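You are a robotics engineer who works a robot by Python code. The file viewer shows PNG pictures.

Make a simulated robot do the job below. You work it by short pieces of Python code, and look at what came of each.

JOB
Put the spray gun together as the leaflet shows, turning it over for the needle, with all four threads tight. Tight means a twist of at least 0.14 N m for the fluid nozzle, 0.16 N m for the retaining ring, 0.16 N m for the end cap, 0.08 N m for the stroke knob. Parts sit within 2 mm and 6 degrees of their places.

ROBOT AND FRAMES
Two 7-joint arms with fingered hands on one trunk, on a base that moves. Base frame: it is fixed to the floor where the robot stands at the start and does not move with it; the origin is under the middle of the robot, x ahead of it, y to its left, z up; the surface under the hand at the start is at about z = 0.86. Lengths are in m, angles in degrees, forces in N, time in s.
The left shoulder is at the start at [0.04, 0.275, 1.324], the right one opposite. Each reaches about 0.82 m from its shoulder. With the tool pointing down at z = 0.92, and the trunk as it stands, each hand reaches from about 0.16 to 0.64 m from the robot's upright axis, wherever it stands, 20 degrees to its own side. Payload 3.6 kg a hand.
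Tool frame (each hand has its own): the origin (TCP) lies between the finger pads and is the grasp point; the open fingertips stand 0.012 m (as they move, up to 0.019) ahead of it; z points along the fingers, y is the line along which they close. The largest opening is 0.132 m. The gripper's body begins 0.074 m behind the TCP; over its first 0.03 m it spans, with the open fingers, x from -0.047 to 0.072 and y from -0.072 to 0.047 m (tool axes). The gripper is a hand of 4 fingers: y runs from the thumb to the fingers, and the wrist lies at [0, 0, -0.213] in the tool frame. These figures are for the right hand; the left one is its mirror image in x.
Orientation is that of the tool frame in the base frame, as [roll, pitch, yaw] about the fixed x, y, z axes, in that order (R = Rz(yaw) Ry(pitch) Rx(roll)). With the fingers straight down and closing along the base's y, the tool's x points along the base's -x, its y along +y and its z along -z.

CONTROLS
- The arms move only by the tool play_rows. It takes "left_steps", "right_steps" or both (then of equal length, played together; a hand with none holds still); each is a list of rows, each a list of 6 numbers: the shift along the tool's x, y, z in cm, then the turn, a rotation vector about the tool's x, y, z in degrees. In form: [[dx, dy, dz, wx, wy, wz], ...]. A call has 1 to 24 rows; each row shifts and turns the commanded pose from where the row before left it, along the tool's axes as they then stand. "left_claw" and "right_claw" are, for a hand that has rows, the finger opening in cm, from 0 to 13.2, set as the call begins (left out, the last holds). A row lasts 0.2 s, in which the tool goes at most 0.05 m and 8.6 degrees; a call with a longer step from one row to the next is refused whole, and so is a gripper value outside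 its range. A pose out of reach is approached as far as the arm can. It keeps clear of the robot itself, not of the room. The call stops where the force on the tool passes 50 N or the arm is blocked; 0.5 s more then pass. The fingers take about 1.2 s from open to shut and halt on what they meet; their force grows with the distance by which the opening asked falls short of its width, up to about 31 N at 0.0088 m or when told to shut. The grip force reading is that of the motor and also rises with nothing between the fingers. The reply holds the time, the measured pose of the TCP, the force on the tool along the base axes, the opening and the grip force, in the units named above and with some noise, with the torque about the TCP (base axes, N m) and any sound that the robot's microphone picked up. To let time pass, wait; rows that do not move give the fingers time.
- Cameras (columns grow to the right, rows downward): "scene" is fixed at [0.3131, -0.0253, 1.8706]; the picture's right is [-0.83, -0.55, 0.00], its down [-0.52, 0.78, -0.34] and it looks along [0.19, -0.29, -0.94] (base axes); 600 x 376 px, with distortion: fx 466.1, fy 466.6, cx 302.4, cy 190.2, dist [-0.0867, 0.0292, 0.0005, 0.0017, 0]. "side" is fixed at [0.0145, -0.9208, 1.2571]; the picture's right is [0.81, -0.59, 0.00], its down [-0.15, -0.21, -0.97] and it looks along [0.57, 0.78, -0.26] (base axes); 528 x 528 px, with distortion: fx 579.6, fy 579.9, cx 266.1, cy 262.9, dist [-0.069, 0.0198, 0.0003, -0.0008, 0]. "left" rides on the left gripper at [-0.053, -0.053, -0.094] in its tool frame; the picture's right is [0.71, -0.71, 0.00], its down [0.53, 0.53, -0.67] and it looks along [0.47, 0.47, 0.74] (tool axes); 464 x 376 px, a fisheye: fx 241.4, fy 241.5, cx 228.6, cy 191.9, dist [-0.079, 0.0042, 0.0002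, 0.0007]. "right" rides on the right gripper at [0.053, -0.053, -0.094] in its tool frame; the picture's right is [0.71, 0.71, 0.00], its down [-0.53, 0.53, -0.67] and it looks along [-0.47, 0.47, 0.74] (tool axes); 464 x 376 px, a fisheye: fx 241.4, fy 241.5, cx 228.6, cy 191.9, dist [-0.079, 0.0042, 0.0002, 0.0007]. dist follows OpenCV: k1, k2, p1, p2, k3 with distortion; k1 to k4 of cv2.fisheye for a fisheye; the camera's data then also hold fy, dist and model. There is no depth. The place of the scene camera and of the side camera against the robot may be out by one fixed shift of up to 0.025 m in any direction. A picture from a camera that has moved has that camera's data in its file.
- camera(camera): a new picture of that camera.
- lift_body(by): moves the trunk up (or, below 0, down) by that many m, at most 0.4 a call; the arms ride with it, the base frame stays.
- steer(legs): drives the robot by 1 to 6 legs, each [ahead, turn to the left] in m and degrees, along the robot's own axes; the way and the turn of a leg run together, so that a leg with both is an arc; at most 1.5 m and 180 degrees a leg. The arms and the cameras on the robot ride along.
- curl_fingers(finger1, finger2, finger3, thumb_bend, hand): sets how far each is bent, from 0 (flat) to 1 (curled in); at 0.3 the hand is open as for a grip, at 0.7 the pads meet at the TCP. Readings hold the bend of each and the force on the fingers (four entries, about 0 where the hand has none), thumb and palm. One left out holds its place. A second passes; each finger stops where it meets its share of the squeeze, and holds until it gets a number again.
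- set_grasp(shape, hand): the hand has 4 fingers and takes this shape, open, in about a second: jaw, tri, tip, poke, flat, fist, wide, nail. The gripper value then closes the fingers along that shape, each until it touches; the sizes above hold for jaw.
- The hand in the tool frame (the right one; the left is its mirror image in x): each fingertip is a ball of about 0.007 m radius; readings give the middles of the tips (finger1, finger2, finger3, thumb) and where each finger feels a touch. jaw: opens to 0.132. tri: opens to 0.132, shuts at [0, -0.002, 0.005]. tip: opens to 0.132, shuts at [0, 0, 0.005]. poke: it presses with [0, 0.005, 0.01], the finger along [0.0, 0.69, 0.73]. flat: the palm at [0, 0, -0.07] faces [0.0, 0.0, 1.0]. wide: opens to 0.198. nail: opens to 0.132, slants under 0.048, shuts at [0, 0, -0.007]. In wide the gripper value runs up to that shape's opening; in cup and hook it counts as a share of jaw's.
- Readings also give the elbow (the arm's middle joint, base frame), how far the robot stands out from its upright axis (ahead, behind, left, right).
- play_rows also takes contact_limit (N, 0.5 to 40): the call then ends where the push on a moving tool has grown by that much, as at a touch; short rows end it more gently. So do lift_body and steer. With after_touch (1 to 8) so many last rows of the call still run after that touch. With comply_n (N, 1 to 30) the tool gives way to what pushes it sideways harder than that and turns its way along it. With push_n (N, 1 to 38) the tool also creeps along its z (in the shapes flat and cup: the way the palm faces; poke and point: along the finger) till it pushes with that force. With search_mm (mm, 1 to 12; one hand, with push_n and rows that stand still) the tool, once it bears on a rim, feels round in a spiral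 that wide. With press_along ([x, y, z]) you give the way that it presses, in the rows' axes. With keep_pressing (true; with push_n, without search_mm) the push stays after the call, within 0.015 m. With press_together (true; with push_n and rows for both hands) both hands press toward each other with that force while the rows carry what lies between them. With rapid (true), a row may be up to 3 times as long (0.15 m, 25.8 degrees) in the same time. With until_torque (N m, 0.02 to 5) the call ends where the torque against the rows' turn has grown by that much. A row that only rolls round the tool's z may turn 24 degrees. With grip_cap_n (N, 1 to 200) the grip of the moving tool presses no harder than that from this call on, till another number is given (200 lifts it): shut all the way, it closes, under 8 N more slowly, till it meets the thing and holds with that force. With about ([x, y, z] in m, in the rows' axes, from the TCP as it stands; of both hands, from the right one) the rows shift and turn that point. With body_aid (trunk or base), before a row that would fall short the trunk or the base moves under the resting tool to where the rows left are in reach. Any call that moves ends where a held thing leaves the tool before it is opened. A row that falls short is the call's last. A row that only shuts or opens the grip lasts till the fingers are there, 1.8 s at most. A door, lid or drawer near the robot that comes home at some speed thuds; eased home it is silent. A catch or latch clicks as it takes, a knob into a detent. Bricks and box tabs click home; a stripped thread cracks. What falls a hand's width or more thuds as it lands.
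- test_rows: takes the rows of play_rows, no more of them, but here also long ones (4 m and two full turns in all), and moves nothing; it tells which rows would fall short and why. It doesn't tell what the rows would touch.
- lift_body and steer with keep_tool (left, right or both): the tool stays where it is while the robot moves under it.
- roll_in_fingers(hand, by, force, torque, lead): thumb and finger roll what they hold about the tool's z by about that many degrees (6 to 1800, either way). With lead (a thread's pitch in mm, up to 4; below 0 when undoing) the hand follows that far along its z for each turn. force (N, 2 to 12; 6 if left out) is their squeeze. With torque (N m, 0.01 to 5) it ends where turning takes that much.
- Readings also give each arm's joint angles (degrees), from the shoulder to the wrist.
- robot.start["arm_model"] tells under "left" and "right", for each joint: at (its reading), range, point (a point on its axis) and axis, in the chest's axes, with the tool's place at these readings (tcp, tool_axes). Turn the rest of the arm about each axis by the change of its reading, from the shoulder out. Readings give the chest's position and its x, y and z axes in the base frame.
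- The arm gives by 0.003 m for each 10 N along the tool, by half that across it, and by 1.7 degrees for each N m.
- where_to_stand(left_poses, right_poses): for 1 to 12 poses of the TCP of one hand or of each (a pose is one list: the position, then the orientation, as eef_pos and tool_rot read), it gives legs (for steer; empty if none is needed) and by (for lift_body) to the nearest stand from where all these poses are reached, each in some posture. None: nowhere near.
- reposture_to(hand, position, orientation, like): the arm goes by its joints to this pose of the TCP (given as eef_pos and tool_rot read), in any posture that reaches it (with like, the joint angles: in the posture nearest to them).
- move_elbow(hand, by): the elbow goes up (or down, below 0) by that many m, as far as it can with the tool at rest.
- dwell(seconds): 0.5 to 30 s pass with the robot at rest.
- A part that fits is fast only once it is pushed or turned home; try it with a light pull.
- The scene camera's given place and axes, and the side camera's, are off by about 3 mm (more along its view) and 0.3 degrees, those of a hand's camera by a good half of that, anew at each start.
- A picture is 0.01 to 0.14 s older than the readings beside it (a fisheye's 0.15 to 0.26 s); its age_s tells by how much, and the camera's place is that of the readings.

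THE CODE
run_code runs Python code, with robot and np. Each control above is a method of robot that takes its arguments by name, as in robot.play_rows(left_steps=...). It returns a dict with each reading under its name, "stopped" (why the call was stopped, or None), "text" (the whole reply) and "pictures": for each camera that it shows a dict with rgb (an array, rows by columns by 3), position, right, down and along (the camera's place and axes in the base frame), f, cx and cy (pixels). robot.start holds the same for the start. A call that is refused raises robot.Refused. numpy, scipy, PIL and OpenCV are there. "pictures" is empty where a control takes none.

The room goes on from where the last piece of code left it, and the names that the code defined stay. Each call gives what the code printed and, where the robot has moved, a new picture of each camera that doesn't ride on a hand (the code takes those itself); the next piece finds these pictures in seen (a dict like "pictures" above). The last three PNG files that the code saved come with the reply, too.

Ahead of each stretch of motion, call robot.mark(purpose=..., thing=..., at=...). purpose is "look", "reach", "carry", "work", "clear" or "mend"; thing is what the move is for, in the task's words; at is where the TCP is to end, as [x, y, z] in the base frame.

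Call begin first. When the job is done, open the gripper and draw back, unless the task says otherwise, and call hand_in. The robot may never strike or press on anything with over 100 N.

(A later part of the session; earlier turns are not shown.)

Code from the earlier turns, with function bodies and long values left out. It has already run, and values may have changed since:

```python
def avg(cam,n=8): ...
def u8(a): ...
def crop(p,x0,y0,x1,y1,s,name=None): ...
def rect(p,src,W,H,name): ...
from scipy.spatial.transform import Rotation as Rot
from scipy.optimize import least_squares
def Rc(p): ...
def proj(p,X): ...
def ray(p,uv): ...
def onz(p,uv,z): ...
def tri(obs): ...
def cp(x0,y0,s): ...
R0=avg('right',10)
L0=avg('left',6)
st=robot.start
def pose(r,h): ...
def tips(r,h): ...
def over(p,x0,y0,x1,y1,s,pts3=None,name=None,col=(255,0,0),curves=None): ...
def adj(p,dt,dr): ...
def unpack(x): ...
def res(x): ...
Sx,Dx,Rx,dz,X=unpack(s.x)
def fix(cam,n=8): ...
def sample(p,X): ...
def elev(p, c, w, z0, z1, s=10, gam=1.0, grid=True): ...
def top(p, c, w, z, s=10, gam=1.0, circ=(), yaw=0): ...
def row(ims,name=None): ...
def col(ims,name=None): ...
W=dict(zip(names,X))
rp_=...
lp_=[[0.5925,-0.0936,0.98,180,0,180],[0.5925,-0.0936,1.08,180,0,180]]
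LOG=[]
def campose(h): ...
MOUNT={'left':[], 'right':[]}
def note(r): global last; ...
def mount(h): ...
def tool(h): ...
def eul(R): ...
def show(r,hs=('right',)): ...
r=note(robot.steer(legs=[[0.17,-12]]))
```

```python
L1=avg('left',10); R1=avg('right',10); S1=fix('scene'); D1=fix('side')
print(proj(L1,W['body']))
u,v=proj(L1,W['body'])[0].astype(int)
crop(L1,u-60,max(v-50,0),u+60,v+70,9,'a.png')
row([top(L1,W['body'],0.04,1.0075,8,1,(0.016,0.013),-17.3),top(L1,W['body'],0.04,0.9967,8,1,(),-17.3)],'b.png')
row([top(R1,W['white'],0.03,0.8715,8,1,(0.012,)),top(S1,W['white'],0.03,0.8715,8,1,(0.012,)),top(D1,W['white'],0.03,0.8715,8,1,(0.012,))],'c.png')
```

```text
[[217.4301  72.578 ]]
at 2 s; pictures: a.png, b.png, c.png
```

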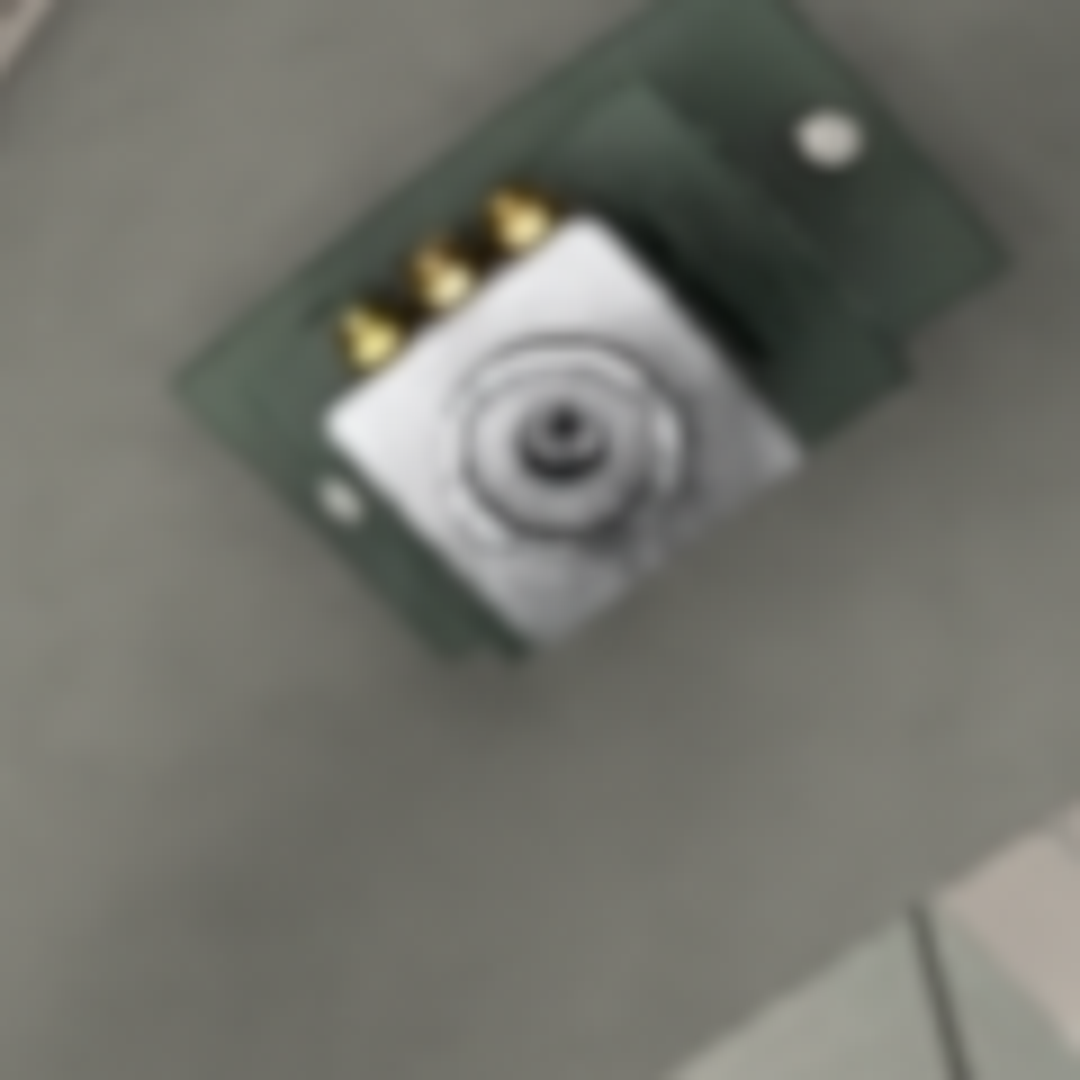

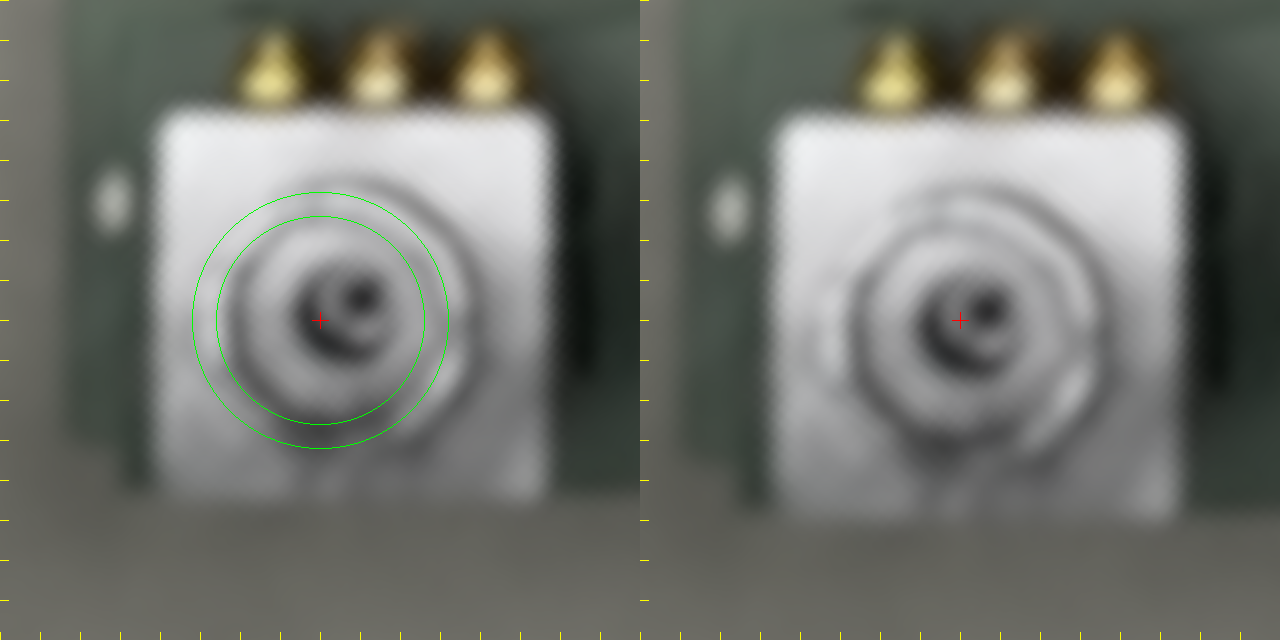

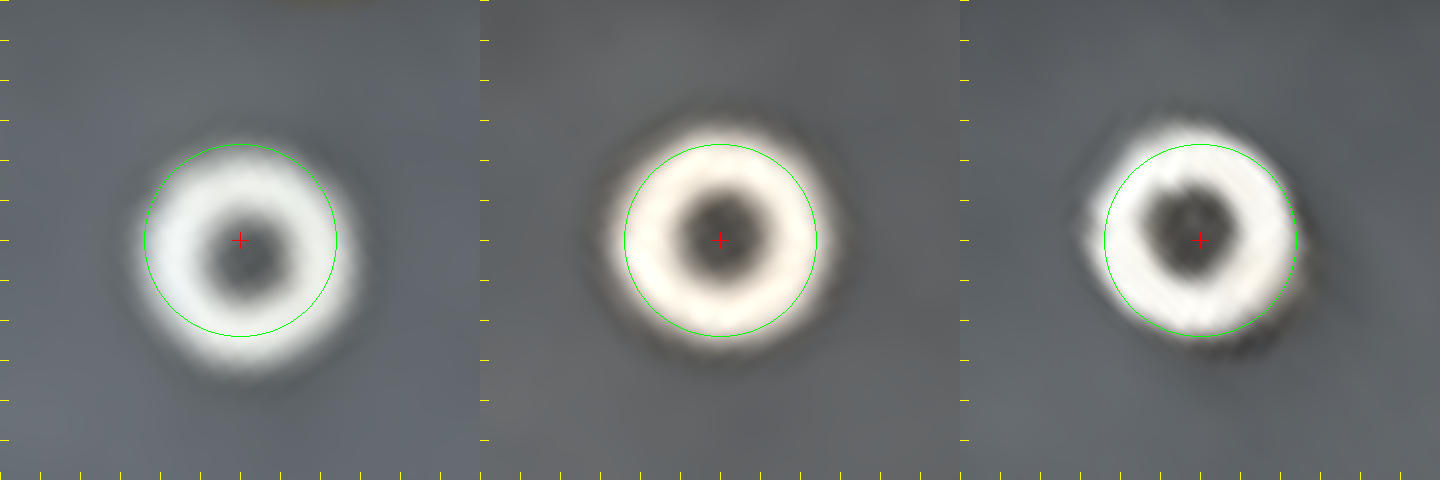

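```python
from scipy.interpolate import PchipInterpolator, CubicSpline
def Rdown(psi,tilt=(0,0,0)):
    return Rot.from_rotvec(np.radians(tilt)).as_matrix()@Rot.from_euler('xyz',[180,0,psi],degrees=True).as_matrix()
def PV(p,psi,tilt=(0,0,0)): return np.r_[p,tilt,psi].astype(float)
def toPR(v): return v[:3].copy(),Rdown(v[6],v[3:6])
def fromPR(p,R,psi0):
    z=R[:,2]; ax=np.cross([0,0,-1.],z); n=np.linalg.norm(ax); ang=np.arctan2(n,-z[2])
    t=ax/n*ang if n>1e-9 else np.zeros(3)
    R0=Rot.from_rotvec(-t).as_matrix()@R; psi=np.degrees(np.arctan2(R0[1,0],R0[0,0]))
    psi+=360*round((psi0-psi)/360); return PV(p,psi,np.degrees(t))
PSI={'left':168.,'right':168.}
def cur(h):
    p,R=tool(h); v=fromPR(p,R,PSI[h]); PSI[h]=v[6]; return v
def rows_of(vs):
    out=[]
    for a,b in zip(vs[:-1],vs[1:]):
        pa,Ra=toPR(a); pb,Rb=toPR(b)
        out.append([float(x) for x in np.r_[Ra.T@(pb-pa)*100,Rot.from_matrix(Ra.T@Rb).as_rotvec(degrees=True)]])
    return out
def path(wps,n=None,vmax=0.045,wmax=8.3,ramp=2.0):
    wps=np.array(wps,float)
    def cost(d): return np.maximum(np.linalg.norm(d[:,:3],axis=1)/vmax,np.linalg.norm(d[:,3:],axis=1)/wmax)
    c=np.r_[0,np.cumsum(np.maximum(cost(np.diff(wps,axis=0)),1e-6))]
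    f=PchipInterpolator(c,wps); u=np.linspace(0,c[-1],400); V=f(u)
    rr=np.array(rows_of(V)); cc=np.r_[0,np.cumsum(np.maximum(np.maximum(np.linalg.norm(rr[:,:3],axis=1)/100/vmax,np.linalg.norm(rr[:,3:],axis=1)/wmax),1e-9))]
    L=cc[-1]
    def prof(n):
        k=np.arange(n)+0.5; w=np.minimum(1,np.minimum(k,n-k)/ramp) if ramp>0 else np.ones(n); return w
    if n is None:
        n=1
        while prof(n).sum()<L: n+=1
    w=prof(n); sfrac=np.r_[0,np.cumsum(w)]/w.sum()
    return f(np.interp(sfrac*L,cc,u))
def play(plan,test=False,**kw):
    # plan: {hand: array of pose vectors}
    a={h+'_steps':rows_of(v) for h,v in plan.items()}
    if test:
        r=robot.test_rows(**a); print(r['text']); return r
    r=robot.play_rows(**a,**kw)
    for h,v in plan.items(): PSI[h]=v[-1][6]
    return note(r)
def azv(a): return np.array([np.cos(np.radians(a)),np.sin(np.radians(a)),0])
def tilt_to(az,ang): return np.cross([0,0,-1.],azv(az))*ang
cr=cur('right'); cl=cur('left'); print(cr,cl)
B=W['body'].copy()
pr=path([cr,PV([0.4555,-0.4630,0.945],290)]); print(len(pr))
Lpark=PV(B+0.19*azv(105)+[0,0,0.045],168-90+27,tilt_to(-75,72))
p_,R_=toPR(Lpark); print('cam',p_+R_@mount('left')[0],R_)
pl=path([cl,Lpark],n=len(pr)-1); print(np.abs(np.array(rows_of(pl))).max(0))
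play({'right':pr,'left':pl},test=True)
```

```text
[  0.4244  -0.4918   1.262   -0.0119  -0.1931  -0.     168.0717] [  0.5785  -0.0959   1.2132  -0.0213   0.0021   0.     168.1052]
18
cam [0.4719 0.147  1.1313] [[-0.08    0.9659  0.2462]
 [ 0.2985  0.2588 -0.9187]
 [-0.9511  0.     -0.309 ]]
[1.5237 1.2129 0.9671 4.0157 4.7707 4.2049]
right hand would fall short: row 14, 15, 16, 17 (row 14: joint 1, 2 at its end (1 is at the shoulder); short by 0.015 m and 5.0 degrees; another posture of the arm reaches the last pose; with body_aid the robot looks for a place from which the rows are in reach)
left fingertips at the last pose, as now bent (base frame): [[0.551, 0.064, 1.121], [0.615, 0.105, 1.052], [0.539, 0.108, 0.983], [0.474, 0.067, 1.052]]
right fingertips at the last pose, as now bent (base frame): [[0.48, -0.531, 0.94], [0.388, -0.488, 0.94], [0.431, -0.396, 0.94], [0.524, -0.438, 0.94]]
at 2 s; pictures: scene, side
```

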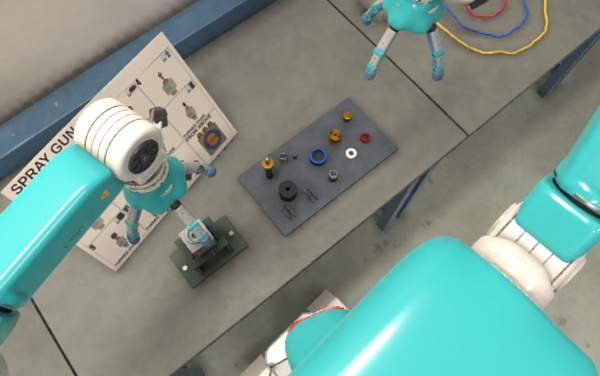

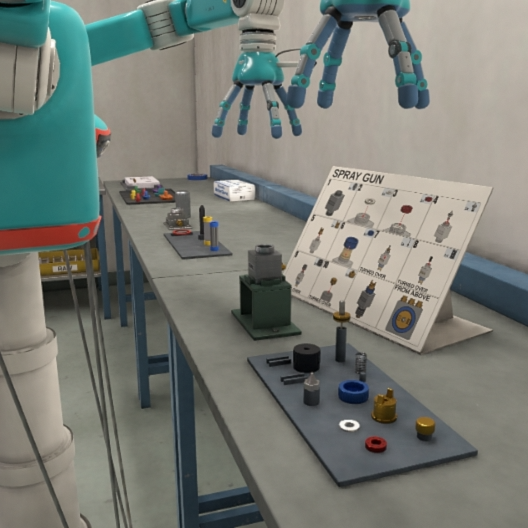

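```python
AM=robot.start['arm_model']
def chest(r=None):
    r=r or last; return np.array(r['chest position']),np.array(r['chest axes']).T
def fk(h,q,ch=None,full=False):
    m=AM[h]; R=np.eye(3); t=np.zeros(3); P_=[]
    for i in range(7):
        a=np.array(m['axis'][i]); a=a/np.linalg.norm(a); p=np.array(m['point'][i]); P_.append(R@p+t)
        Ri=Rot.from_rotvec(a*np.radians(q[i]-m['at'][i])).as_matrix()
        t=R@(p-Ri@p)+t; R=R@Ri
    p=R@np.array(m['tcp'])+t; Rt=R@np.array(m['tool_axes']).T
    cp_,cR=ch or chest()
    if full: return cp_+cR@p,cR@Rt,np.array(P_)@cR.T+cp_
    return cp_+cR@p,cR@Rt
for h in ('left','right'):
    p,R=fk(h,last[h+'_joint angles']); print(p,eul(R),last[h+'_eef_pos'],last[h+'_tool_rot'])
print(chest())
```

```text
[ 0.5786 -0.0951  1.2159] [-179.9536    0.0245  168.1266] [0.5793, -0.0955, 1.2136] [-179.9, 0.0, 168.1]
[ 0.4246 -0.4914  1.2629] [179.9712   0.1569 168.0683] [0.4252, -0.4919, 1.262] [180.0, 0.2, 168.1]
(array([ 0.1701, -0.0118,  1.2979]), array([[ 0.9786,  0.2056,  0.0024],
       [-0.2056,  0.9786, -0.0007],
       [-0.0025,  0.0002,  1.    ]]))
at 2 s; pictures: none, as the robot has not moved
```

```python
def ik(h,v,q0,wq=1e-4,fixj=None):
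    p,R=toPR(v); lo,hi=np.array(AM[h]['range']).T; q0=np.clip(np.array(q0,float),lo+1e-3,hi-1e-3)
    def f(q):
        pp,RR=fk(h,q); r=np.r_[(pp-p)*100,Rot.from_matrix(R.T@RR).as_rotvec()*10,(q-q0)*wq]
        if fixj: r=np.r_[r,(q[fixj[0]]-fixj[1])*0.1]
        return r
    s_=least_squares(f,q0,bounds=(lo,hi)); return s_.x,np.linalg.norm(s_.fun[:6])
tg={'white':PV([0.456,-0.463,0.875],290),'whitehi':PV([0.456,-0.463,0.945],290),'stand':PV([0.5925,-0.0936,1.01],290),'standhi':PV([0.5925,-0.0936,1.12],290),'needle':PV([0.581,-0.311,0.96],290)}
for k,v in tg.items():
    print(k)
    for j3 in [20,35,50,65,80]:
        q,e=ik('right',v,[50,40,50,85,60,70,0],fixj=(2,j3)); print('  ',np.round(q,0),round(e,2),fk('right',q,full=True)[2][3])
```

```text
white
   [ 15.  -6.  27. 103. 164. 112. -59.] 0.61 [ 0.2378 -0.2873  1.0038]
   [ 18. -10.  35. 103. 161. 111. -65.] 0.0 [ 0.2538 -0.2707  1.0105]
   [ 27. -19.  50. 103. 149. 106. -78.] 0.0 [ 0.2909 -0.2313  1.0342]
   [ 36. -23.  63. 103. 141. 101. -86.] 0.24 [ 0.3219 -0.2143  1.0587]
   [ 46. -23.  77. 100. 135.  99. -92.] 0.89 [ 0.3536 -0.2146  1.085 ]
whitehi
   [ 19. -13.  31. 116. 154. 115. -68.] 1.61 [ 0.2596 -0.2544  1.0146]
   [ 26. -18.  41. 114. 146. 115. -77.] 0.87 [ 0.2924 -0.2356  1.0341]
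   [ 34. -20.  51. 112. 141. 115. -84.] 0.15 [ 0.3187 -0.2273  1.0527]
   [ 42. -23.  63. 111. 134. 111. -91.] 0.24 [ 0.3462 -0.213   1.0788]
   [ 52. -23.  77. 109. 128. 108. -97.] 0.91 [ 0.3755 -0.2116  1.109 ]
stand
   [ 34. -23. -17.  88. 164. 115.  -4.] 2.55 [ 0.3218 -0.1818  1.0718]
   [ 35. -23. -16.  87. 164. 115.  -5.] 2.73 [ 0.324  -0.1822  1.0733]
   [ 35. -23. -15.  86. 164. 115.  -5.] 2.97 [ 0.3265 -0.1827  1.0751]
   [ 36. -23. -14.  85. 164. 115.  -6.] 3.27 [ 0.3297 -0.1831  1.0774]
   [ 37. -23. -12.  84. 164. 115.  -6.] 3.66 [ 0.3338 -0.1836  1.0806]
standhi
   [ 35. -23. -20. 106. 164. 115.  -5.] 5.63 [ 0.325  -0.1806  1.0748]
   [ 36. -23. -19. 106. 164. 115.  -5.] 5.69 [ 0.3266 -0.1809  1.076 ]
   [ 36. -23. -18. 105. 164. 115.  -6.] 5.78 [ 0.3283 -0.1811  1.0773]
   [ 37. -23. -17. 105. 164. 115.  -6.] 5.88 [ 0.3302 -0.1814  1.0786]
   [ 37. -23. -16. 104. 164. 115.  -7.] 6.01 [ 0.3322 -0.1817  1.0802]
needle
   [ 35. -22.  22.  93. 149. 115. -45.] 0.3 [ 0.3272 -0.2056  1.0658]
   [ 38. -23.  28.  91. 147. 115. -48.] 0.47 [ 0.3374 -0.2022  1.0754]
   [ 42. -23.  34.  88. 146. 115. -50.] 1.29 [ 0.3498 -0.2036  1.0858]
   [ 51. -23.  48.  78. 139. 115. -54.] 2.59 [ 0.3781 -0.2046  1.1152]
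   [ 62. -23.  66.  71. 127. 114. -58.] 3.54 [ 0.4036 -0.2027  1.1512]
at 2 s; pictures: none, as the robot has not moved
```

```python
rng=np.random.default_rng(0)
lo,hi=np.array(AM['right']['range']).T
def margin(q): return np.minimum(q-lo,hi-q)[:6].min()
for k in ['white','stand']:
    sol=[]
    for i in range(40):
        q,e=ik('right',tg[k],lo+(hi-lo)*rng.random(7),wq=1e-5)
        if e<0.02: sol.append(q)
    sol.sort(key=lambda q:q[0]); print(k)
    for q in sol: print('  ',np.round(q,0),round(margin(q)),fk('right',q,full=True)[2][3])
```

```text
white
   [  10.   41.  -16.  103. -137.   98.   -8.] 17 [ 0.1697 -0.5023  1.0693]
   [ 10.  42. -17. 103.  43. -98. 172.] 17 [ 0.1699 -0.5034  1.0704]
   [ 10.  42. -17. 103.  43. -98. 172.] 17 [ 0.1699 -0.5034  1.0704]
   [  10.   42.  -17.  103. -136.   98.   -8.] 17 [ 0.1699 -0.5041  1.071 ]
   [  17.   55.  -33.  103. -125.   85.    2.] 30 [ 0.1827 -0.5502  1.127 ]
   [  20.   58.  -38.  103. -122.   82.    5.] 33 [ 0.1881 -0.5587  1.1419]
   [  21.   59.  -40.  103. -121.   81.    6.] 34 [ 0.1908 -0.5621  1.1486]
   [ 23. -16.  45. 103. 153. 108. -74.] 7 [ 0.2784 -0.2431  1.0251]
   [  24.   62.  -45.  103. -119.   78.    7.] 37 [ 0.1973 -0.5688  1.1636]
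   [  25.   63.  -47.  103.   62.  -77. -172.] 38 [ 0.1994 -0.5705  1.1678]
   [  25.   63.  -47.  103.   62.  -77. -172.] 38 [ 0.1994 -0.5705  1.1678]
   [  33.   67.  -59.  104.   66.  -70. -168.] 40 [ 0.2157 -0.5799  1.1992]
   [  57.   71.  -93.  104. -106.   53.   19.] 40 [ 0.2627 -0.5817  1.2679]
   [  73.   68. -116.  104. -101.   41.   22.] 31 [ 0.2998 -0.5674  1.3082]
   [  84.  -18.  133.  103.  114.   64. -112.] 5 [ 0.4392 -0.2085  1.2248]
   [ 86. -16. 136. 103. -68. -62.  67.] 7 [ 0.4433 -0.2134  1.234 ]
   [  89.   59. -141.  103.  -93.   25.   26.] 6 [ 0.3522 -0.5291  1.35  ]
   [  92.   55. -147.  103.  -90.   20.   26.] 0 [ 0.3667 -0.5147  1.3584]
   [  92.   -9.  147.  103.  108.   52. -117.] 0 [ 0.4566 -0.2382  1.2704]
   [  92.   -9.  147.  103.  108.   52. -117.] 0 [ 0.4566 -0.2382  1.2704]
stand
   [  57.    4.  -44.   81. -134.  111.   34.] 4 [ 0.4115 -0.3037  1.1395]
   [  65.   11.  -58.   81.   62. -100. -139.] 15 [ 0.4331 -0.3321  1.1839]
   [  72.   15.  -67.   81. -108.   92.   45.] 23 [ 0.4452 -0.3429  1.2202]
   [  73.   15.  -68.   81. -108.   92.   45.] 23 [ 0.4459 -0.3433  1.2225]
   [  79.   18.  -77.   82. -100.   84.   47.] 31 [ 0.4538 -0.3456  1.2558]
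   [ 81.  18. -79.  82. -98.  82.  47.] 33 [ 0.4557 -0.3452  1.2658]
   [  82.   18.  -80.   82.   84.  -81. -133.] 34 [ 0.4565 -0.3447  1.2707]
   [ 85.  19. -85.  82. -92.  77.  48.] 38 [ 0.4591 -0.3421  1.2883]
   [ 86.  19. -85.  82. -92.  77.  48.] 38 [ 0.4593 -0.3418  1.2898]
   [ 90.  19. -91.  82. -87.  72.  48.] 42 [ 0.4613 -0.3366  1.3098]
   [ 92.  19. -94.  82. -84.  69.  47.] 42 [ 0.462  -0.3325  1.3215]
   [ 101.   17. -106.   82.  107.  -60. -135.] 40 [ 0.4614 -0.3113  1.3616]
   [ 102.   17. -108.   82.  -71.   58.   45.] 39 [ 0.4608 -0.307   1.3678]
   [ 104.   16. -110.   81.  -68.   56.   44.] 37 [ 0.4598 -0.3006  1.3758]
   [ 104.   16. -111.   81.  113.  -55. -137.] 36 [ 0.4596 -0.2994  1.3772]
   [ 110.   13. -118.   81.  -58.   49.   39.] 29 [ 0.455  -0.2778  1.399 ]
   [ 119.    7. -131.   81.  -37.   41.   28.] 16 [ 0.4423 -0.2345  1.4264]
at 2 s; pictures: none, as the robot has not moved
```

```python
vt=PV([0.4555,-0.4630,0.945],290)
q1,e=ik('right',vt,[30,70,-55,110,-110,75,12]); print(q1,e)
q0=np.array(last['right_joint angles'])
zs=[]
for a in np.linspace(0,1,9):
    p,R,J=fk('right',q0+(q1-q0)*a,full=True); print(p,R[:,2],J[3]); zs.append(p[2])
assert min(zs)>0.93 and e<0.05
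robot.mark(purpose='clear',thing='room over the body for the right hand',at=[float(x) for x in Lpark[:3]])
pl=path([cur('left'),Lpark]); r=play({'left':pl}); show(r,('left',))
```

```text
[  34.0474   72.7594  -51.9184  111.886  -108.3867   77.4176   12.8942] 1.9203736053093097e-07
[ 0.4246 -0.4914  1.2629] [ 0.0028 -0.0001 -1.    ] [ 0.1396 -0.5046  1.5289]
[ 0.409  -0.5368  1.2386] [ 0.0284 -0.0038 -0.9996] [ 0.1173 -0.5334  1.4987]
[ 0.3964 -0.5682  1.2025] [ 0.0359  0.0026 -0.9994] [ 0.1033 -0.5585  1.4623]
[ 0.3898 -0.5846  1.158 ] [ 0.0303  0.0153 -0.9994] [ 0.0984 -0.5791  1.4217]
[ 0.3906 -0.5857  1.1093] [ 0.0167  0.0291 -0.9995] [ 0.1032 -0.5945  1.379 ]
[ 0.3991 -0.5724  1.0605] [ 0.0003  0.0382 -0.9993] [ 0.1174 -0.6038  1.3365]
[ 0.414  -0.5462  1.0152] [-0.0126  0.0376 -0.9992] [ 0.1402 -0.6067  1.2962]
[ 0.4336 -0.509   0.9761] [-0.0151  0.0246 -0.9996] [ 0.1704 -0.6026  1.2601]
[ 0.4555 -0.463   0.945 ] [-0. -0. -1.] [ 0.2061 -0.5914  1.2296]
t 5.8 stopped: None
left pos [0.5428, 0.0898, 1.0546] rot [-179.2, 72.0, 105.7] F [0.1, -0.1, -1.0] T [0.0, 0.0, -0.03] w 0.1318 gf 0.1 jaw
   ff [0.0, 0.0, 0.0, 0.0, 0.1, 0.0] tips [[-0.0736, 0.0008, 0.0046], [-0.0009, 0.0739, 0.0052], [0.0736, -0.0001, 0.0052], [0.0002, -0.0724, 0.0058]] q [22.2, 79.4, -58.8, 132.2, -160.0, -2.6, -53.7]
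   extra {"left joints allow a turn about the tool's z of": [120.0, -280.0]}
at 6 s; pictures: scene, side
```

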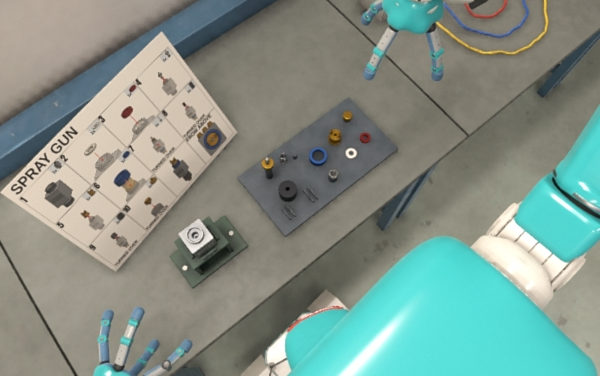

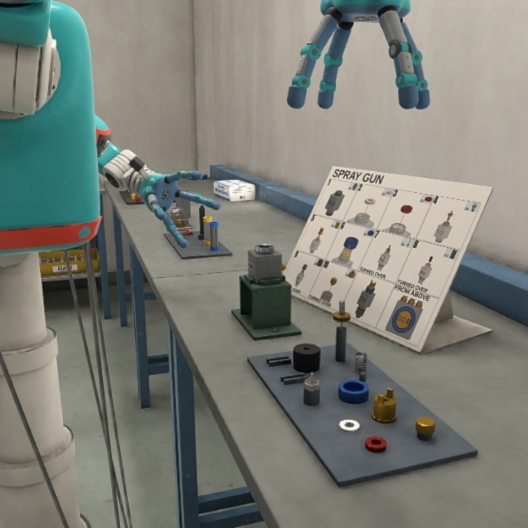

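```python
S2=fix('scene',12); D2=fix('side',12); L2=avg('left',10)
robot.mark(purpose='reach',thing='white seal',at=[0.456,-0.463,0.872])
r=note(robot.set_grasp(shape='nail',hand='right')); show(r)
r=note(robot.reposture_to(hand='right',position=[float(x) for x in vt[:3]],orientation=[180,0,-70],like=[float(x) for x in q1])); PSI['right']=290; show(r)
R2=avg('right',10)
crop(R2,0,0,464,376,3,'a.png'); crop(L2,0,0,464,376,3,'b.png')
print(cur('right'))
```

```text
t 6.7 stopped: None
right pos [0.4256, -0.4919, 1.2618] rot [180.0, 0.1, 168.1] F [0.6, -0.3, 0.3] T [-0.01, -0.01, 0.03] w 0.1317 gf 0.2 nail
   ff [0.0, 0.0, 0.0, 0.0, 0.1, 0.1] tips [[0.0944, -0.0003, -0.0079], [0.0001, 0.0724, 0.0046], [-0.0944, -0.0001, -0.007], [-0.0003, -0.0732, 0.0044]] q [-9.5, 138.0, 11.6, 108.4, -44.3, 75.1, 108.7]
t 10.1 stopped: None
right pos [0.455, -0.4621, 0.9444] rot [-179.9, 0.3, -69.9] F [-0.8, 0.0, -0.4] T [-0.04, 0.01, 0.0] w 0.1316 gf 0.1 nail
   ff [0.0, 0.0, 0.0, 0.0, 0.0, 0.1] tips [[0.0959, -0.0001, -0.0089], [0.0001, 0.0724, 0.0046], [-0.0949, 0.0, -0.0091], [-0.0003, -0.0732, 0.0044]] q [33.6, 72.9, -51.3, 112.2, -108.2, 77.4, 12.7]
[  0.4528  -0.4645   0.9456   0.3865   0.0182   0.     290.0666]
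at 10 s; pictures: scene, side, a.png, b.png
```

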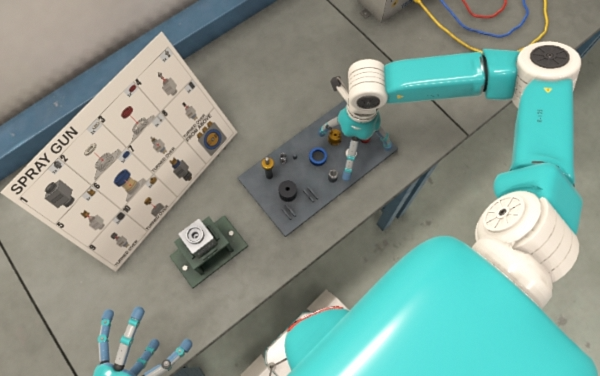

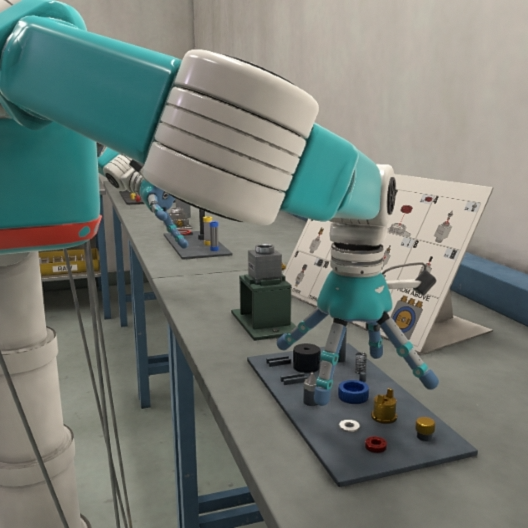

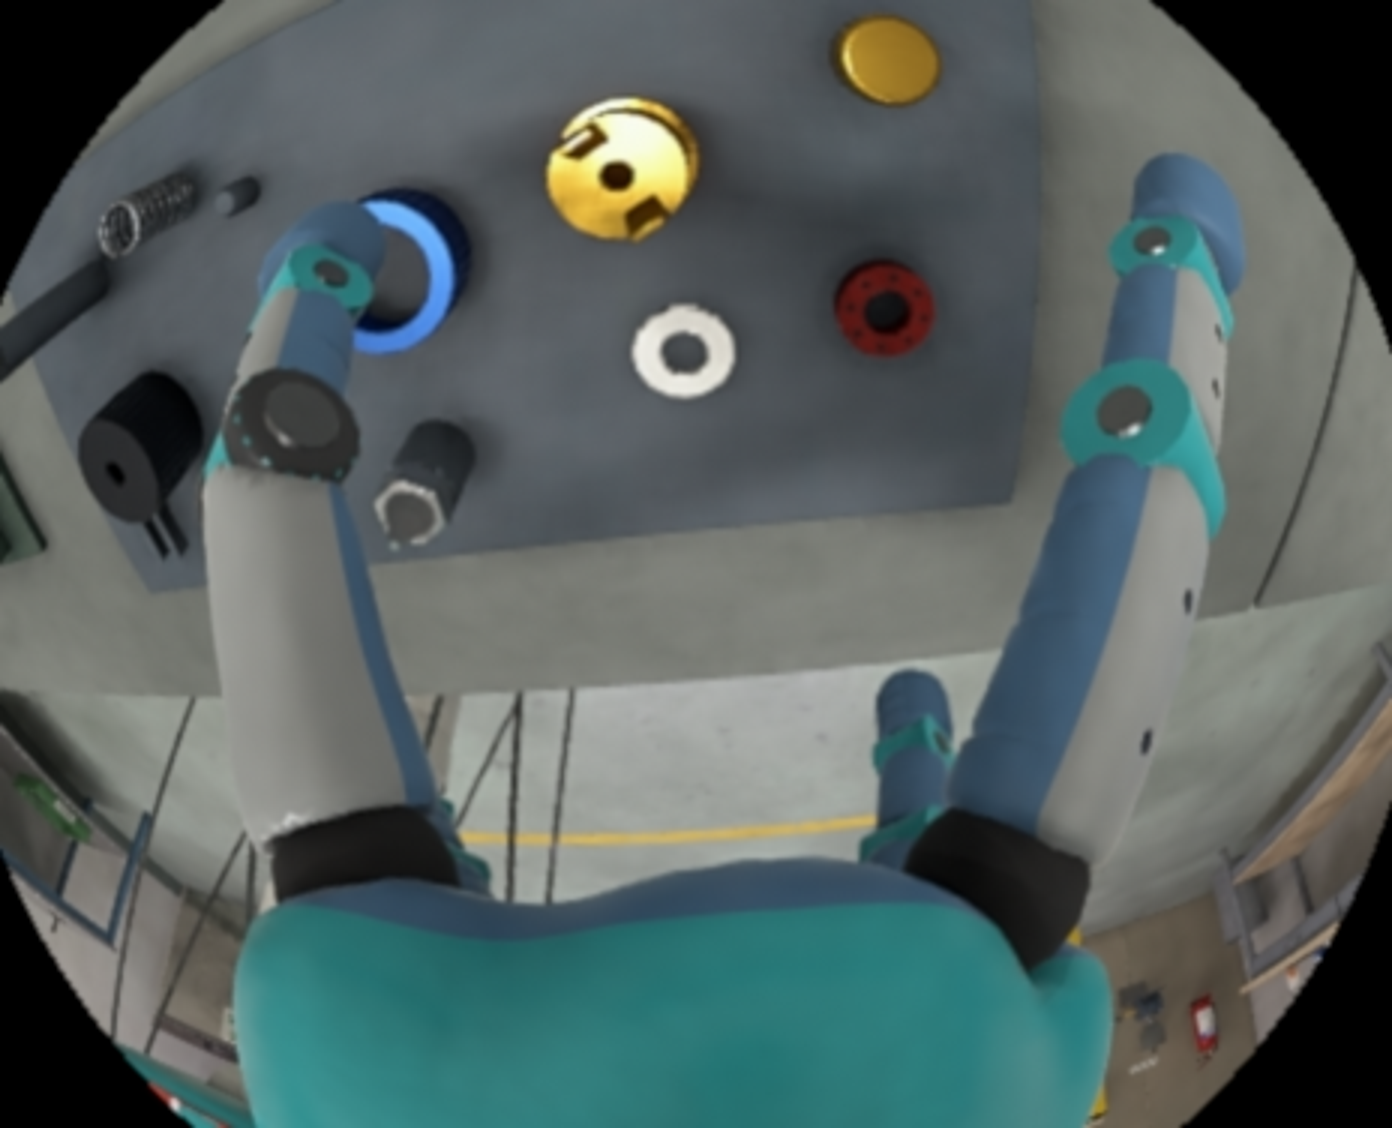

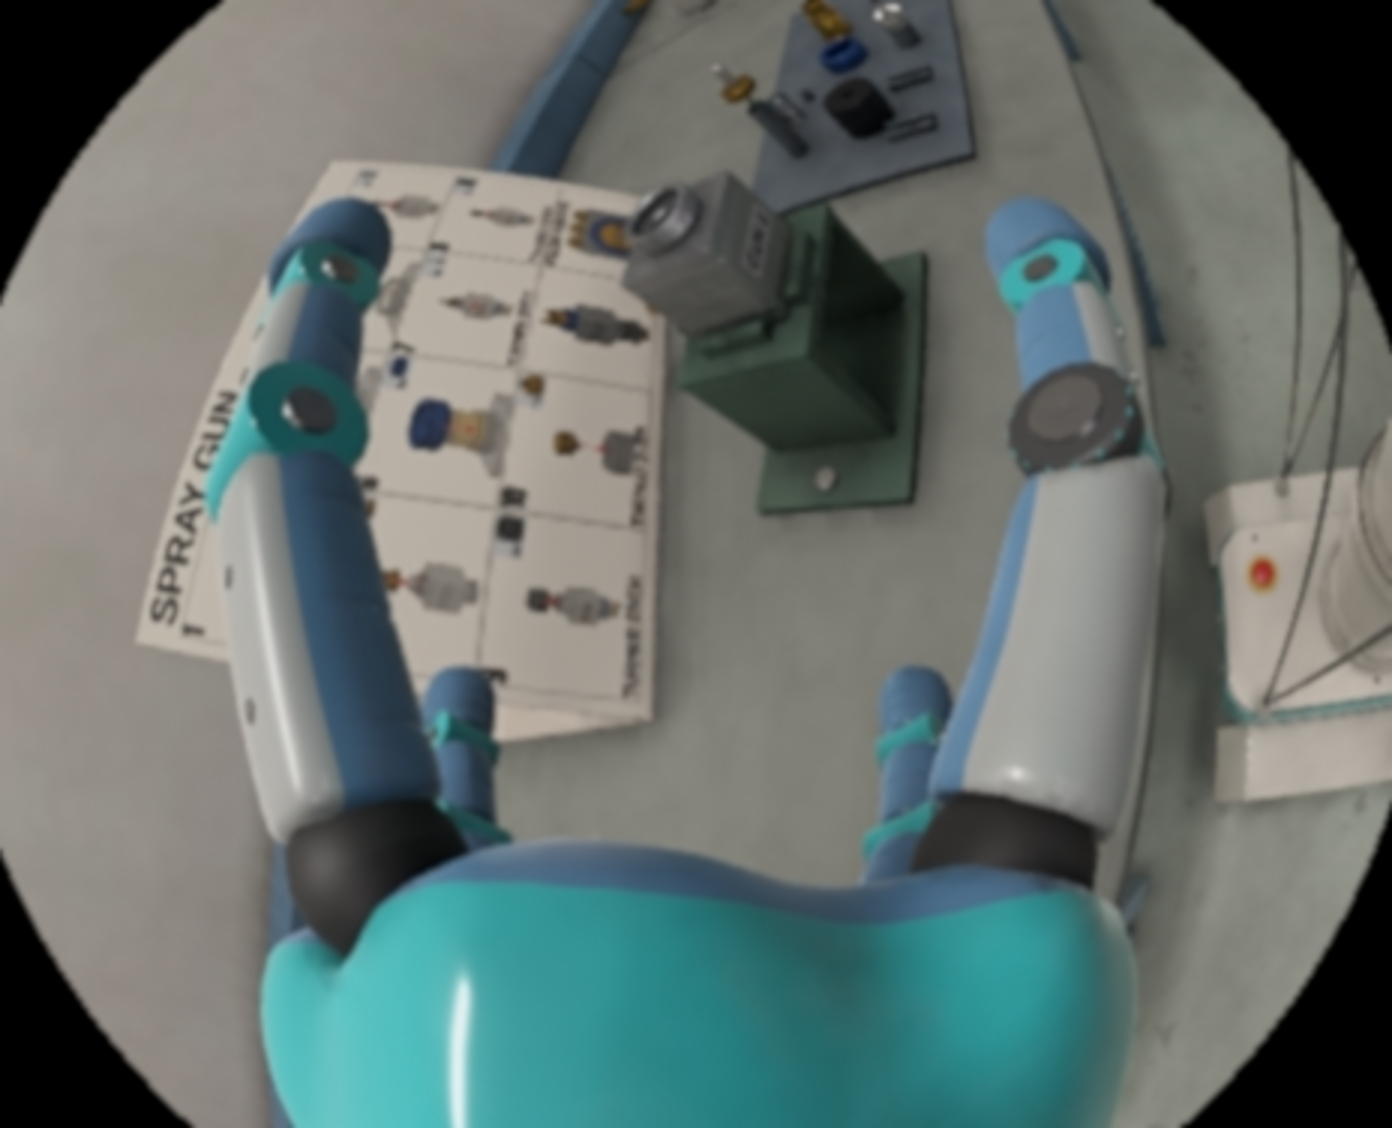

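```python
for h in ('right','left'):
    print(h)
    for (t,Rm),l in zip(MOUNT[h],LOG):
        p,R=pose(l,h); pf,Rf=fk(h,l[h+'_joint angles'],chest(l))
        print(t,Rot.from_matrix(Rm@MOUNT[h][0][1].T).as_rotvec(degrees=True),'base err',R@(t-[0.053 if h=='right' else -0.053,-0.053,-0.094]),'fk-read',pf-p,l['chest position'],l['robot x, y, heading'])
```

```text
right
[ 0.0523 -0.0543 -0.0937] [0. 0. 0.] base err [ 0.0007 -0.0013 -0.0003] fk-read [-0.0006 -0.0007  0.003 ] [0.0016, -0.0003, 1.2989] [0.0021, -0.0006, -0.1]
[ 0.054  -0.0545 -0.0937] [-0.0564  0.0172  0.0567] base err [-0.0013 -0.0012 -0.0003] fk-read [-0.0006  0.0005  0.0009] [0.1701, -0.0118, 1.2979] [0.1673, -0.0103, -12.1]
[ 0.0541 -0.0545 -0.0936] [-0.0517 -0.0524  0.0519] base err [-0.0013 -0.0012 -0.0004] fk-read [-0.0009  0.0001  0.0004] [0.1706, -0.0118, 1.2979] [0.1673, -0.0103, -12.1]
[ 0.0541 -0.0545 -0.0936] [-0.0493 -0.0454  0.0536] base err [-0.0013 -0.0012 -0.0004] fk-read [-0.0025 -0.0001  0.001 ] [0.169, -0.012, 1.2984] [0.1673, -0.0103, -12.1]
[ 0.0557 -0.0515 -0.0948] [-0.0198 -0.1067  0.082 ] base err [-0.0005 -0.003   0.0008] fk-read [-0.0005  0.0011  0.0016] [0.17, -0.0106, 1.2978] [0.1673, -0.0103, -12.1]
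left
[-0.0537 -0.0535 -0.0951] [0. 0. 0.] base err [ 0.0007 -0.0005  0.0011] fk-read [0.0001 0.0009 0.0035] [0.0016, -0.0003, 1.2989] [0.0021, -0.0006, -0.1]
[-0.0522 -0.0549 -0.0941] [-0.1575 -0.0047 -0.0104] base err [-0.0012 -0.0017  0.0001] fk-read [-0.0007  0.0004  0.0023] [0.1701, -0.0118, 1.2979] [0.1673, -0.0103, -12.1]
[-0.0532 -0.0533 -0.0932] [-0.1291 -0.069   0.089 ] base err [-0.0001 -0.0009 -0.0001] fk-read [-0.      0.0014  0.0012] [0.1706, -0.0118, 1.2979] [0.1673, -0.0103, -12.1]
[-0.0531 -0.0534 -0.0933] [-0.1419 -0.1611  0.095 ] base err [-0.0002 -0.0007 -0.0001] fk-read [-0.0015  0.0008  0.0023] [0.169, -0.012, 1.2984] [0.1673, -0.0103, -12.1]
[-0.0533 -0.0534 -0.0932] [-0.1272 -0.0672  0.0901] base err [-0.0002 -0.0009  0.    ] fk-read [-0.001   0.0018  0.0005] [0.17, -0.0106, 1.2978] [0.1673, -0.0103, -12.1]
at 10 s; pictures: none, as the robot has not moved
```

```python
from scipy.ndimage import gaussian_filter1d
def edgefit(p,c,z,specs,it=4,win=0.0025,fixr=False,ch=None,dbg=False):
    # specs: list of (r, dz, ang0, ang1, sign) ; sign=+1 brighter outside, -1 darker outside, 0 any (colour gradient)
    c=np.array(c[:2],float); rs=np.array([s_[0] for s_ in specs],float)
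    for k in range(it):
        E=[]
        for j,(r0,dz,a0,a1,sg) in enumerate(specs):
            an=np.radians(np.arange(a0,a1,4.)); rr=rs[j]+np.linspace(-win,win,51)
            Xs=np.stack([c[0]+np.cos(an)[:,None]*rr,c[1]+np.sin(an)[:,None]*rr,np.full((len(an),51),z+dz)],-1)
            I=sample(p,Xs)
            g=gaussian_filter1d(I,2.0,axis=1,order=1,mode='nearest')
            if sg==0: g=np.linalg.norm(g,axis=2)
            else: g=sg*(g@np.array(ch if ch is not None else [1/3]*3))
            for i in range(len(an)):
                m=np.argmax(g[i])
                if 0<m<50:
                    d=0.5*(g[i,m-1]-g[i,m+1])/(g[i,m-1]-2*g[i,m]+g[i,m+1]-1e-9)
                    r_=rr[m]+d*(rr[1]-rr[0]); E.append((j,c[0]+np.cos(an[i])*r_,c[1]+np.sin(an[i])*r_))
        E=np.array(E); J=E[:,0].astype(int)
        def f(x): return (np.hypot(E[:,1]-x[0]/1e3,E[:,2]-x[1]/1e3)-(rs[J] if fixr else x[2:][J]/1e3))*1e3
        s_=least_squares(f,np.r_[c,[] if fixr else rs]*1e3,loss='soft_l1',f_scale=0.15)
        c=s_.x[:2]/1e3
        if not fixr: rs=s_.x[2:]/1e3
    return np.r_[c,z],rs,float(np.median(np.abs(s_.fun)))
def azim(p,c): return np.degrees(np.arctan2(c[1]-p['position'][1],c[0]-p['position'][0]))
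ZS={'white':0.871,'red':0.876,'aircap':0.894,'knob':0.890,'blue':0.885,'noz':0.898}
W['noz']=W['noz_tip'].copy()
row([top(R2,W[k],0.025,ZS[k],9,0.8,c) for k,c in [('white',(0.012,)),('red',(0.012,)),('aircap',(0.0135,))]],'a.png')
row([top(R2,W[k],0.025,ZS[k],9,0.8,c) for k,c in [('knob',(0.011,)),('blue',(0.02,.014)),('noz',(0.01,))]],'b.png')
row([top(S2,W['body'],0.04,1.0075,8,1,(0.016,0.013),-17.3),top(L2,W['body'],0.04,1.0075,8,0.7,(0.016,0.013),-17.3)],'c.png')
for nm,p in [('R0',Rx),('R1',R1),('R2',R2),('S',S2),('D',D2)]:
    a=azim(p,W['white'])
    print(nm,p['position'],edgefit(p,W['white'],0.871,[(0.012,0,0,360,-1),(0.0055,0,0,360,1)],win=0.004), edgefit(p,W['white'],0.871,[(0.012,0,a-90,a+90,-1),(0.0055,0,a+90,a+270,1)],win=0.004))
```

```text
R0 [ 0.297  -0.4707  1.3551] (array([ 0.4574, -0.4628,  0.871 ]), array([0.0126, 0.0053]), 0.4510588861356248) (array([ 0.4574, -0.4624,  0.871 ]), array([0.013 , 0.0054]), 0.4074817165845459)
R1 [ 0.3608 -0.534   1.3555] (array([ 0.4539, -0.4638,  0.871 ]), array([0.0129, 0.0052]), 0.39388467555521656) (array([ 0.4541, -0.4636,  0.871 ]), array([0.0129, 0.0053]), 0.42567667652206953)
R2 [ 0.5225 -0.4972  1.039 ] (array([ 0.4544, -0.464 ,  0.871 ]), array([0.0128, 0.006 ]), 0.1353576033169602) (array([ 0.4545, -0.464 ,  0.871 ]), array([0.0128, 0.0059]), 0.07938995169802683)
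S [ 0.2974 -0.0224  1.8617] (array([ 0.4567, -0.4634,  0.871 ]), array([0.0129, 0.0059]), 0.3123844740412743) (array([ 0.4565, -0.4634,  0.871 ]), array([0.0129, 0.0058]), 0.2623113925700362)
D [-0.0004 -0.9154  1.2513] (array([ 0.4578, -0.4614,  0.871 ]), array([0.0126, 0.0059]), 0.23787802707971645) (array([ 0.4578, -0.4613,  0.871 ]), array([0.0125, 0.0057]), 0.186855417877968)
at 10 s; pictures: a.png, b.png, c.png
```

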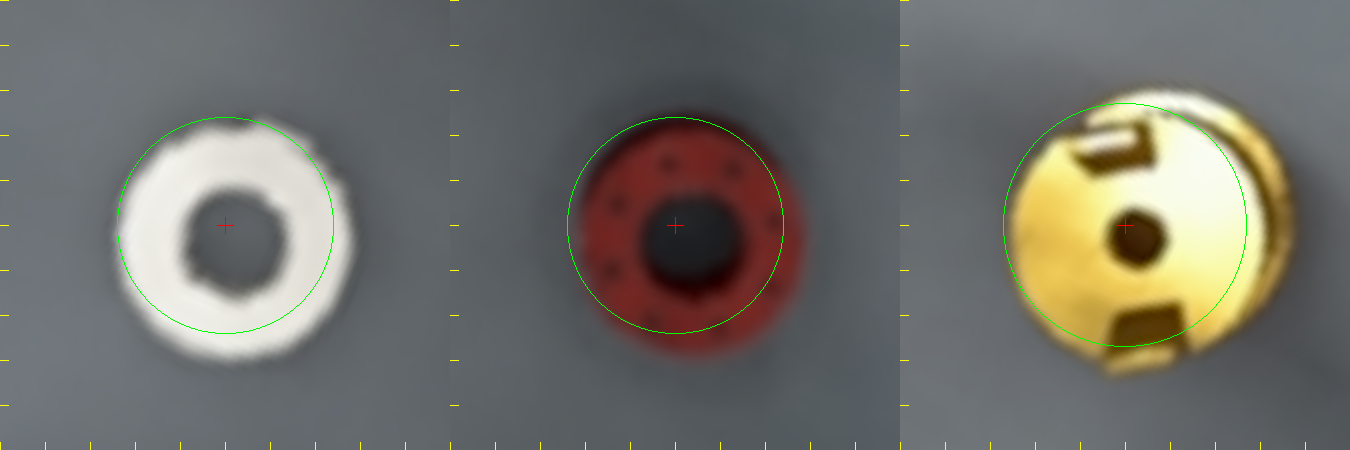

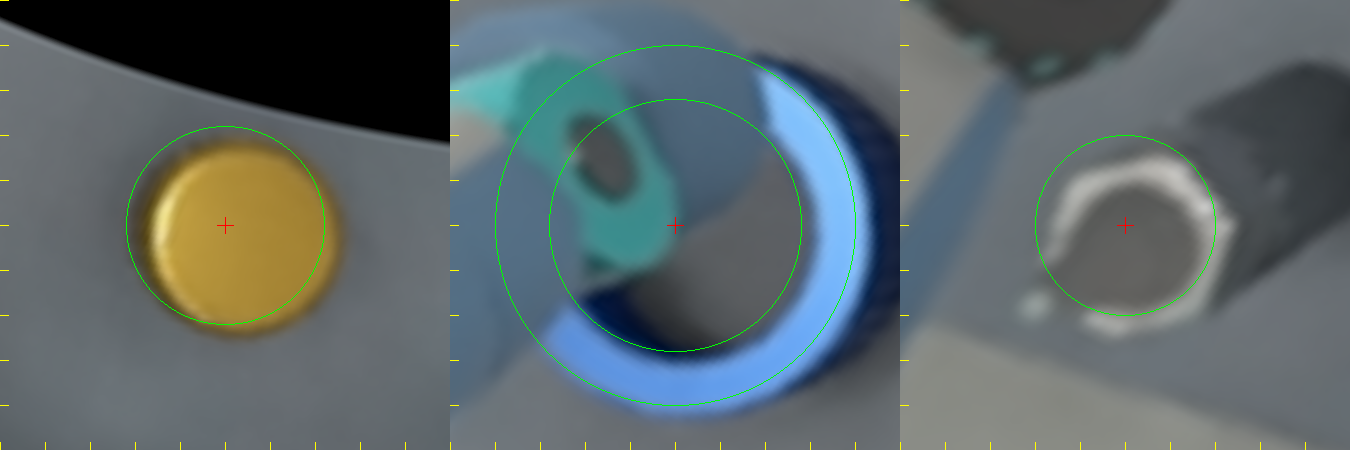

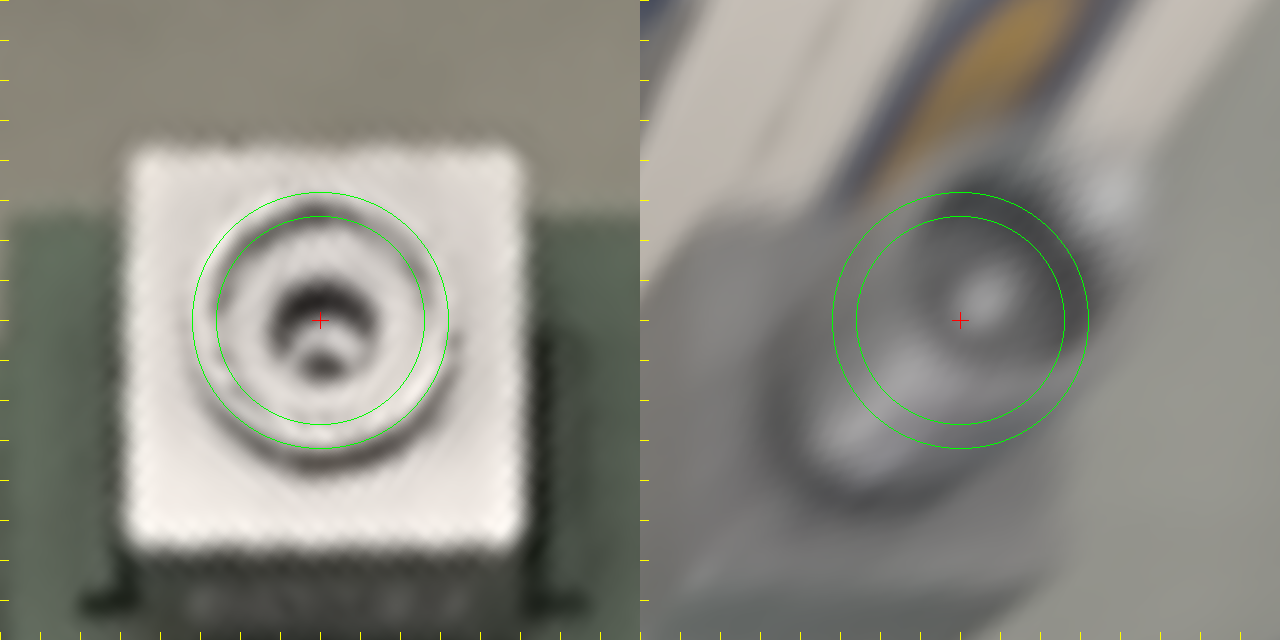

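```python
NOM={}
for h,sx in (('right',1),('left',-1)):
    al=np.array([-sx*0.4730,0.4730,0.7433]); rt=np.array([0.70711,sx*0.70711,0]); al/=np.linalg.norm(al); dn=np.cross(al,rt)
    NOM[h]=(np.array([sx*0.053,-0.053,-0.094]),np.array([rt,dn,al]).T)
    print(Rot.from_matrix(mount(h)[1]@NOM[h][1].T).as_rotvec(degrees=True))
def tool(h):
    t,Rm=NOM[h]; cpos,cR=campose(h); R=cR@Rm.T; return cpos-R@t,R
def tool_of(p,h='right'):
    t,Rm=NOM[h]; R=Rc(p).T@Rm.T; return p['position']-R@t,R
c0=cur('right'); print(c0)
tgt=PV([0.4543,-0.4639,0.888],290)
r=play({'right':path([c0,tgt],n=6)},right_claw=3.5); show(r); print(cur('right'))
R3=avg('right',8); D3=fix('side')
crop(R3,100,60,360,300,5,'a.png'); crop(D3,290,340,420,460,9,'b.png')
a=azim(R3,W['white']); print(edgefit(R3,[0.4543,-0.4639],0.871,[(0.0125,0,0,360,-1),(0.006,0,0,360,1)]))
```

```text
[-0.0445  0.1268 -0.0385]
[-0.0537 -0.0533 -0.0321]
[  0.4545  -0.4652   0.9452   0.2521   0.0164   0.     290.105 ]
t 11.8 stopped: None
right pos [0.455, -0.462, 0.8878] rot [-179.8, 0.0, -69.9] F [0.4, 0.4, 0.3] T [0.03, -0.04, -0.02] w 0.0506 gf 0.1 nail
   ff [0.0, 0.0, 0.1, 0.1, 0.0, 0.1] tips [[0.0959, -0.0001, -0.0089], [0.001, 0.0259, -0.0056], [-0.0949, 0.0, -0.0091], [0.0005, -0.0347, -0.0014]] q [30.6, 67.5, -54.7, 106.2, -114.7, 72.8, 11.6]
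   extra {"right joints allow a turn about the tool's z of": [200.0, -190.0]}
[  0.4545  -0.4637   0.8884  -0.0676  -0.3226  -0.     290.1151]
(array([ 0.4554, -0.4636,  0.871 ]), array([0.0127, 0.0061]), 0.10774478425605799)
at 12 s; pictures: scene, side, a.png, b.png
```

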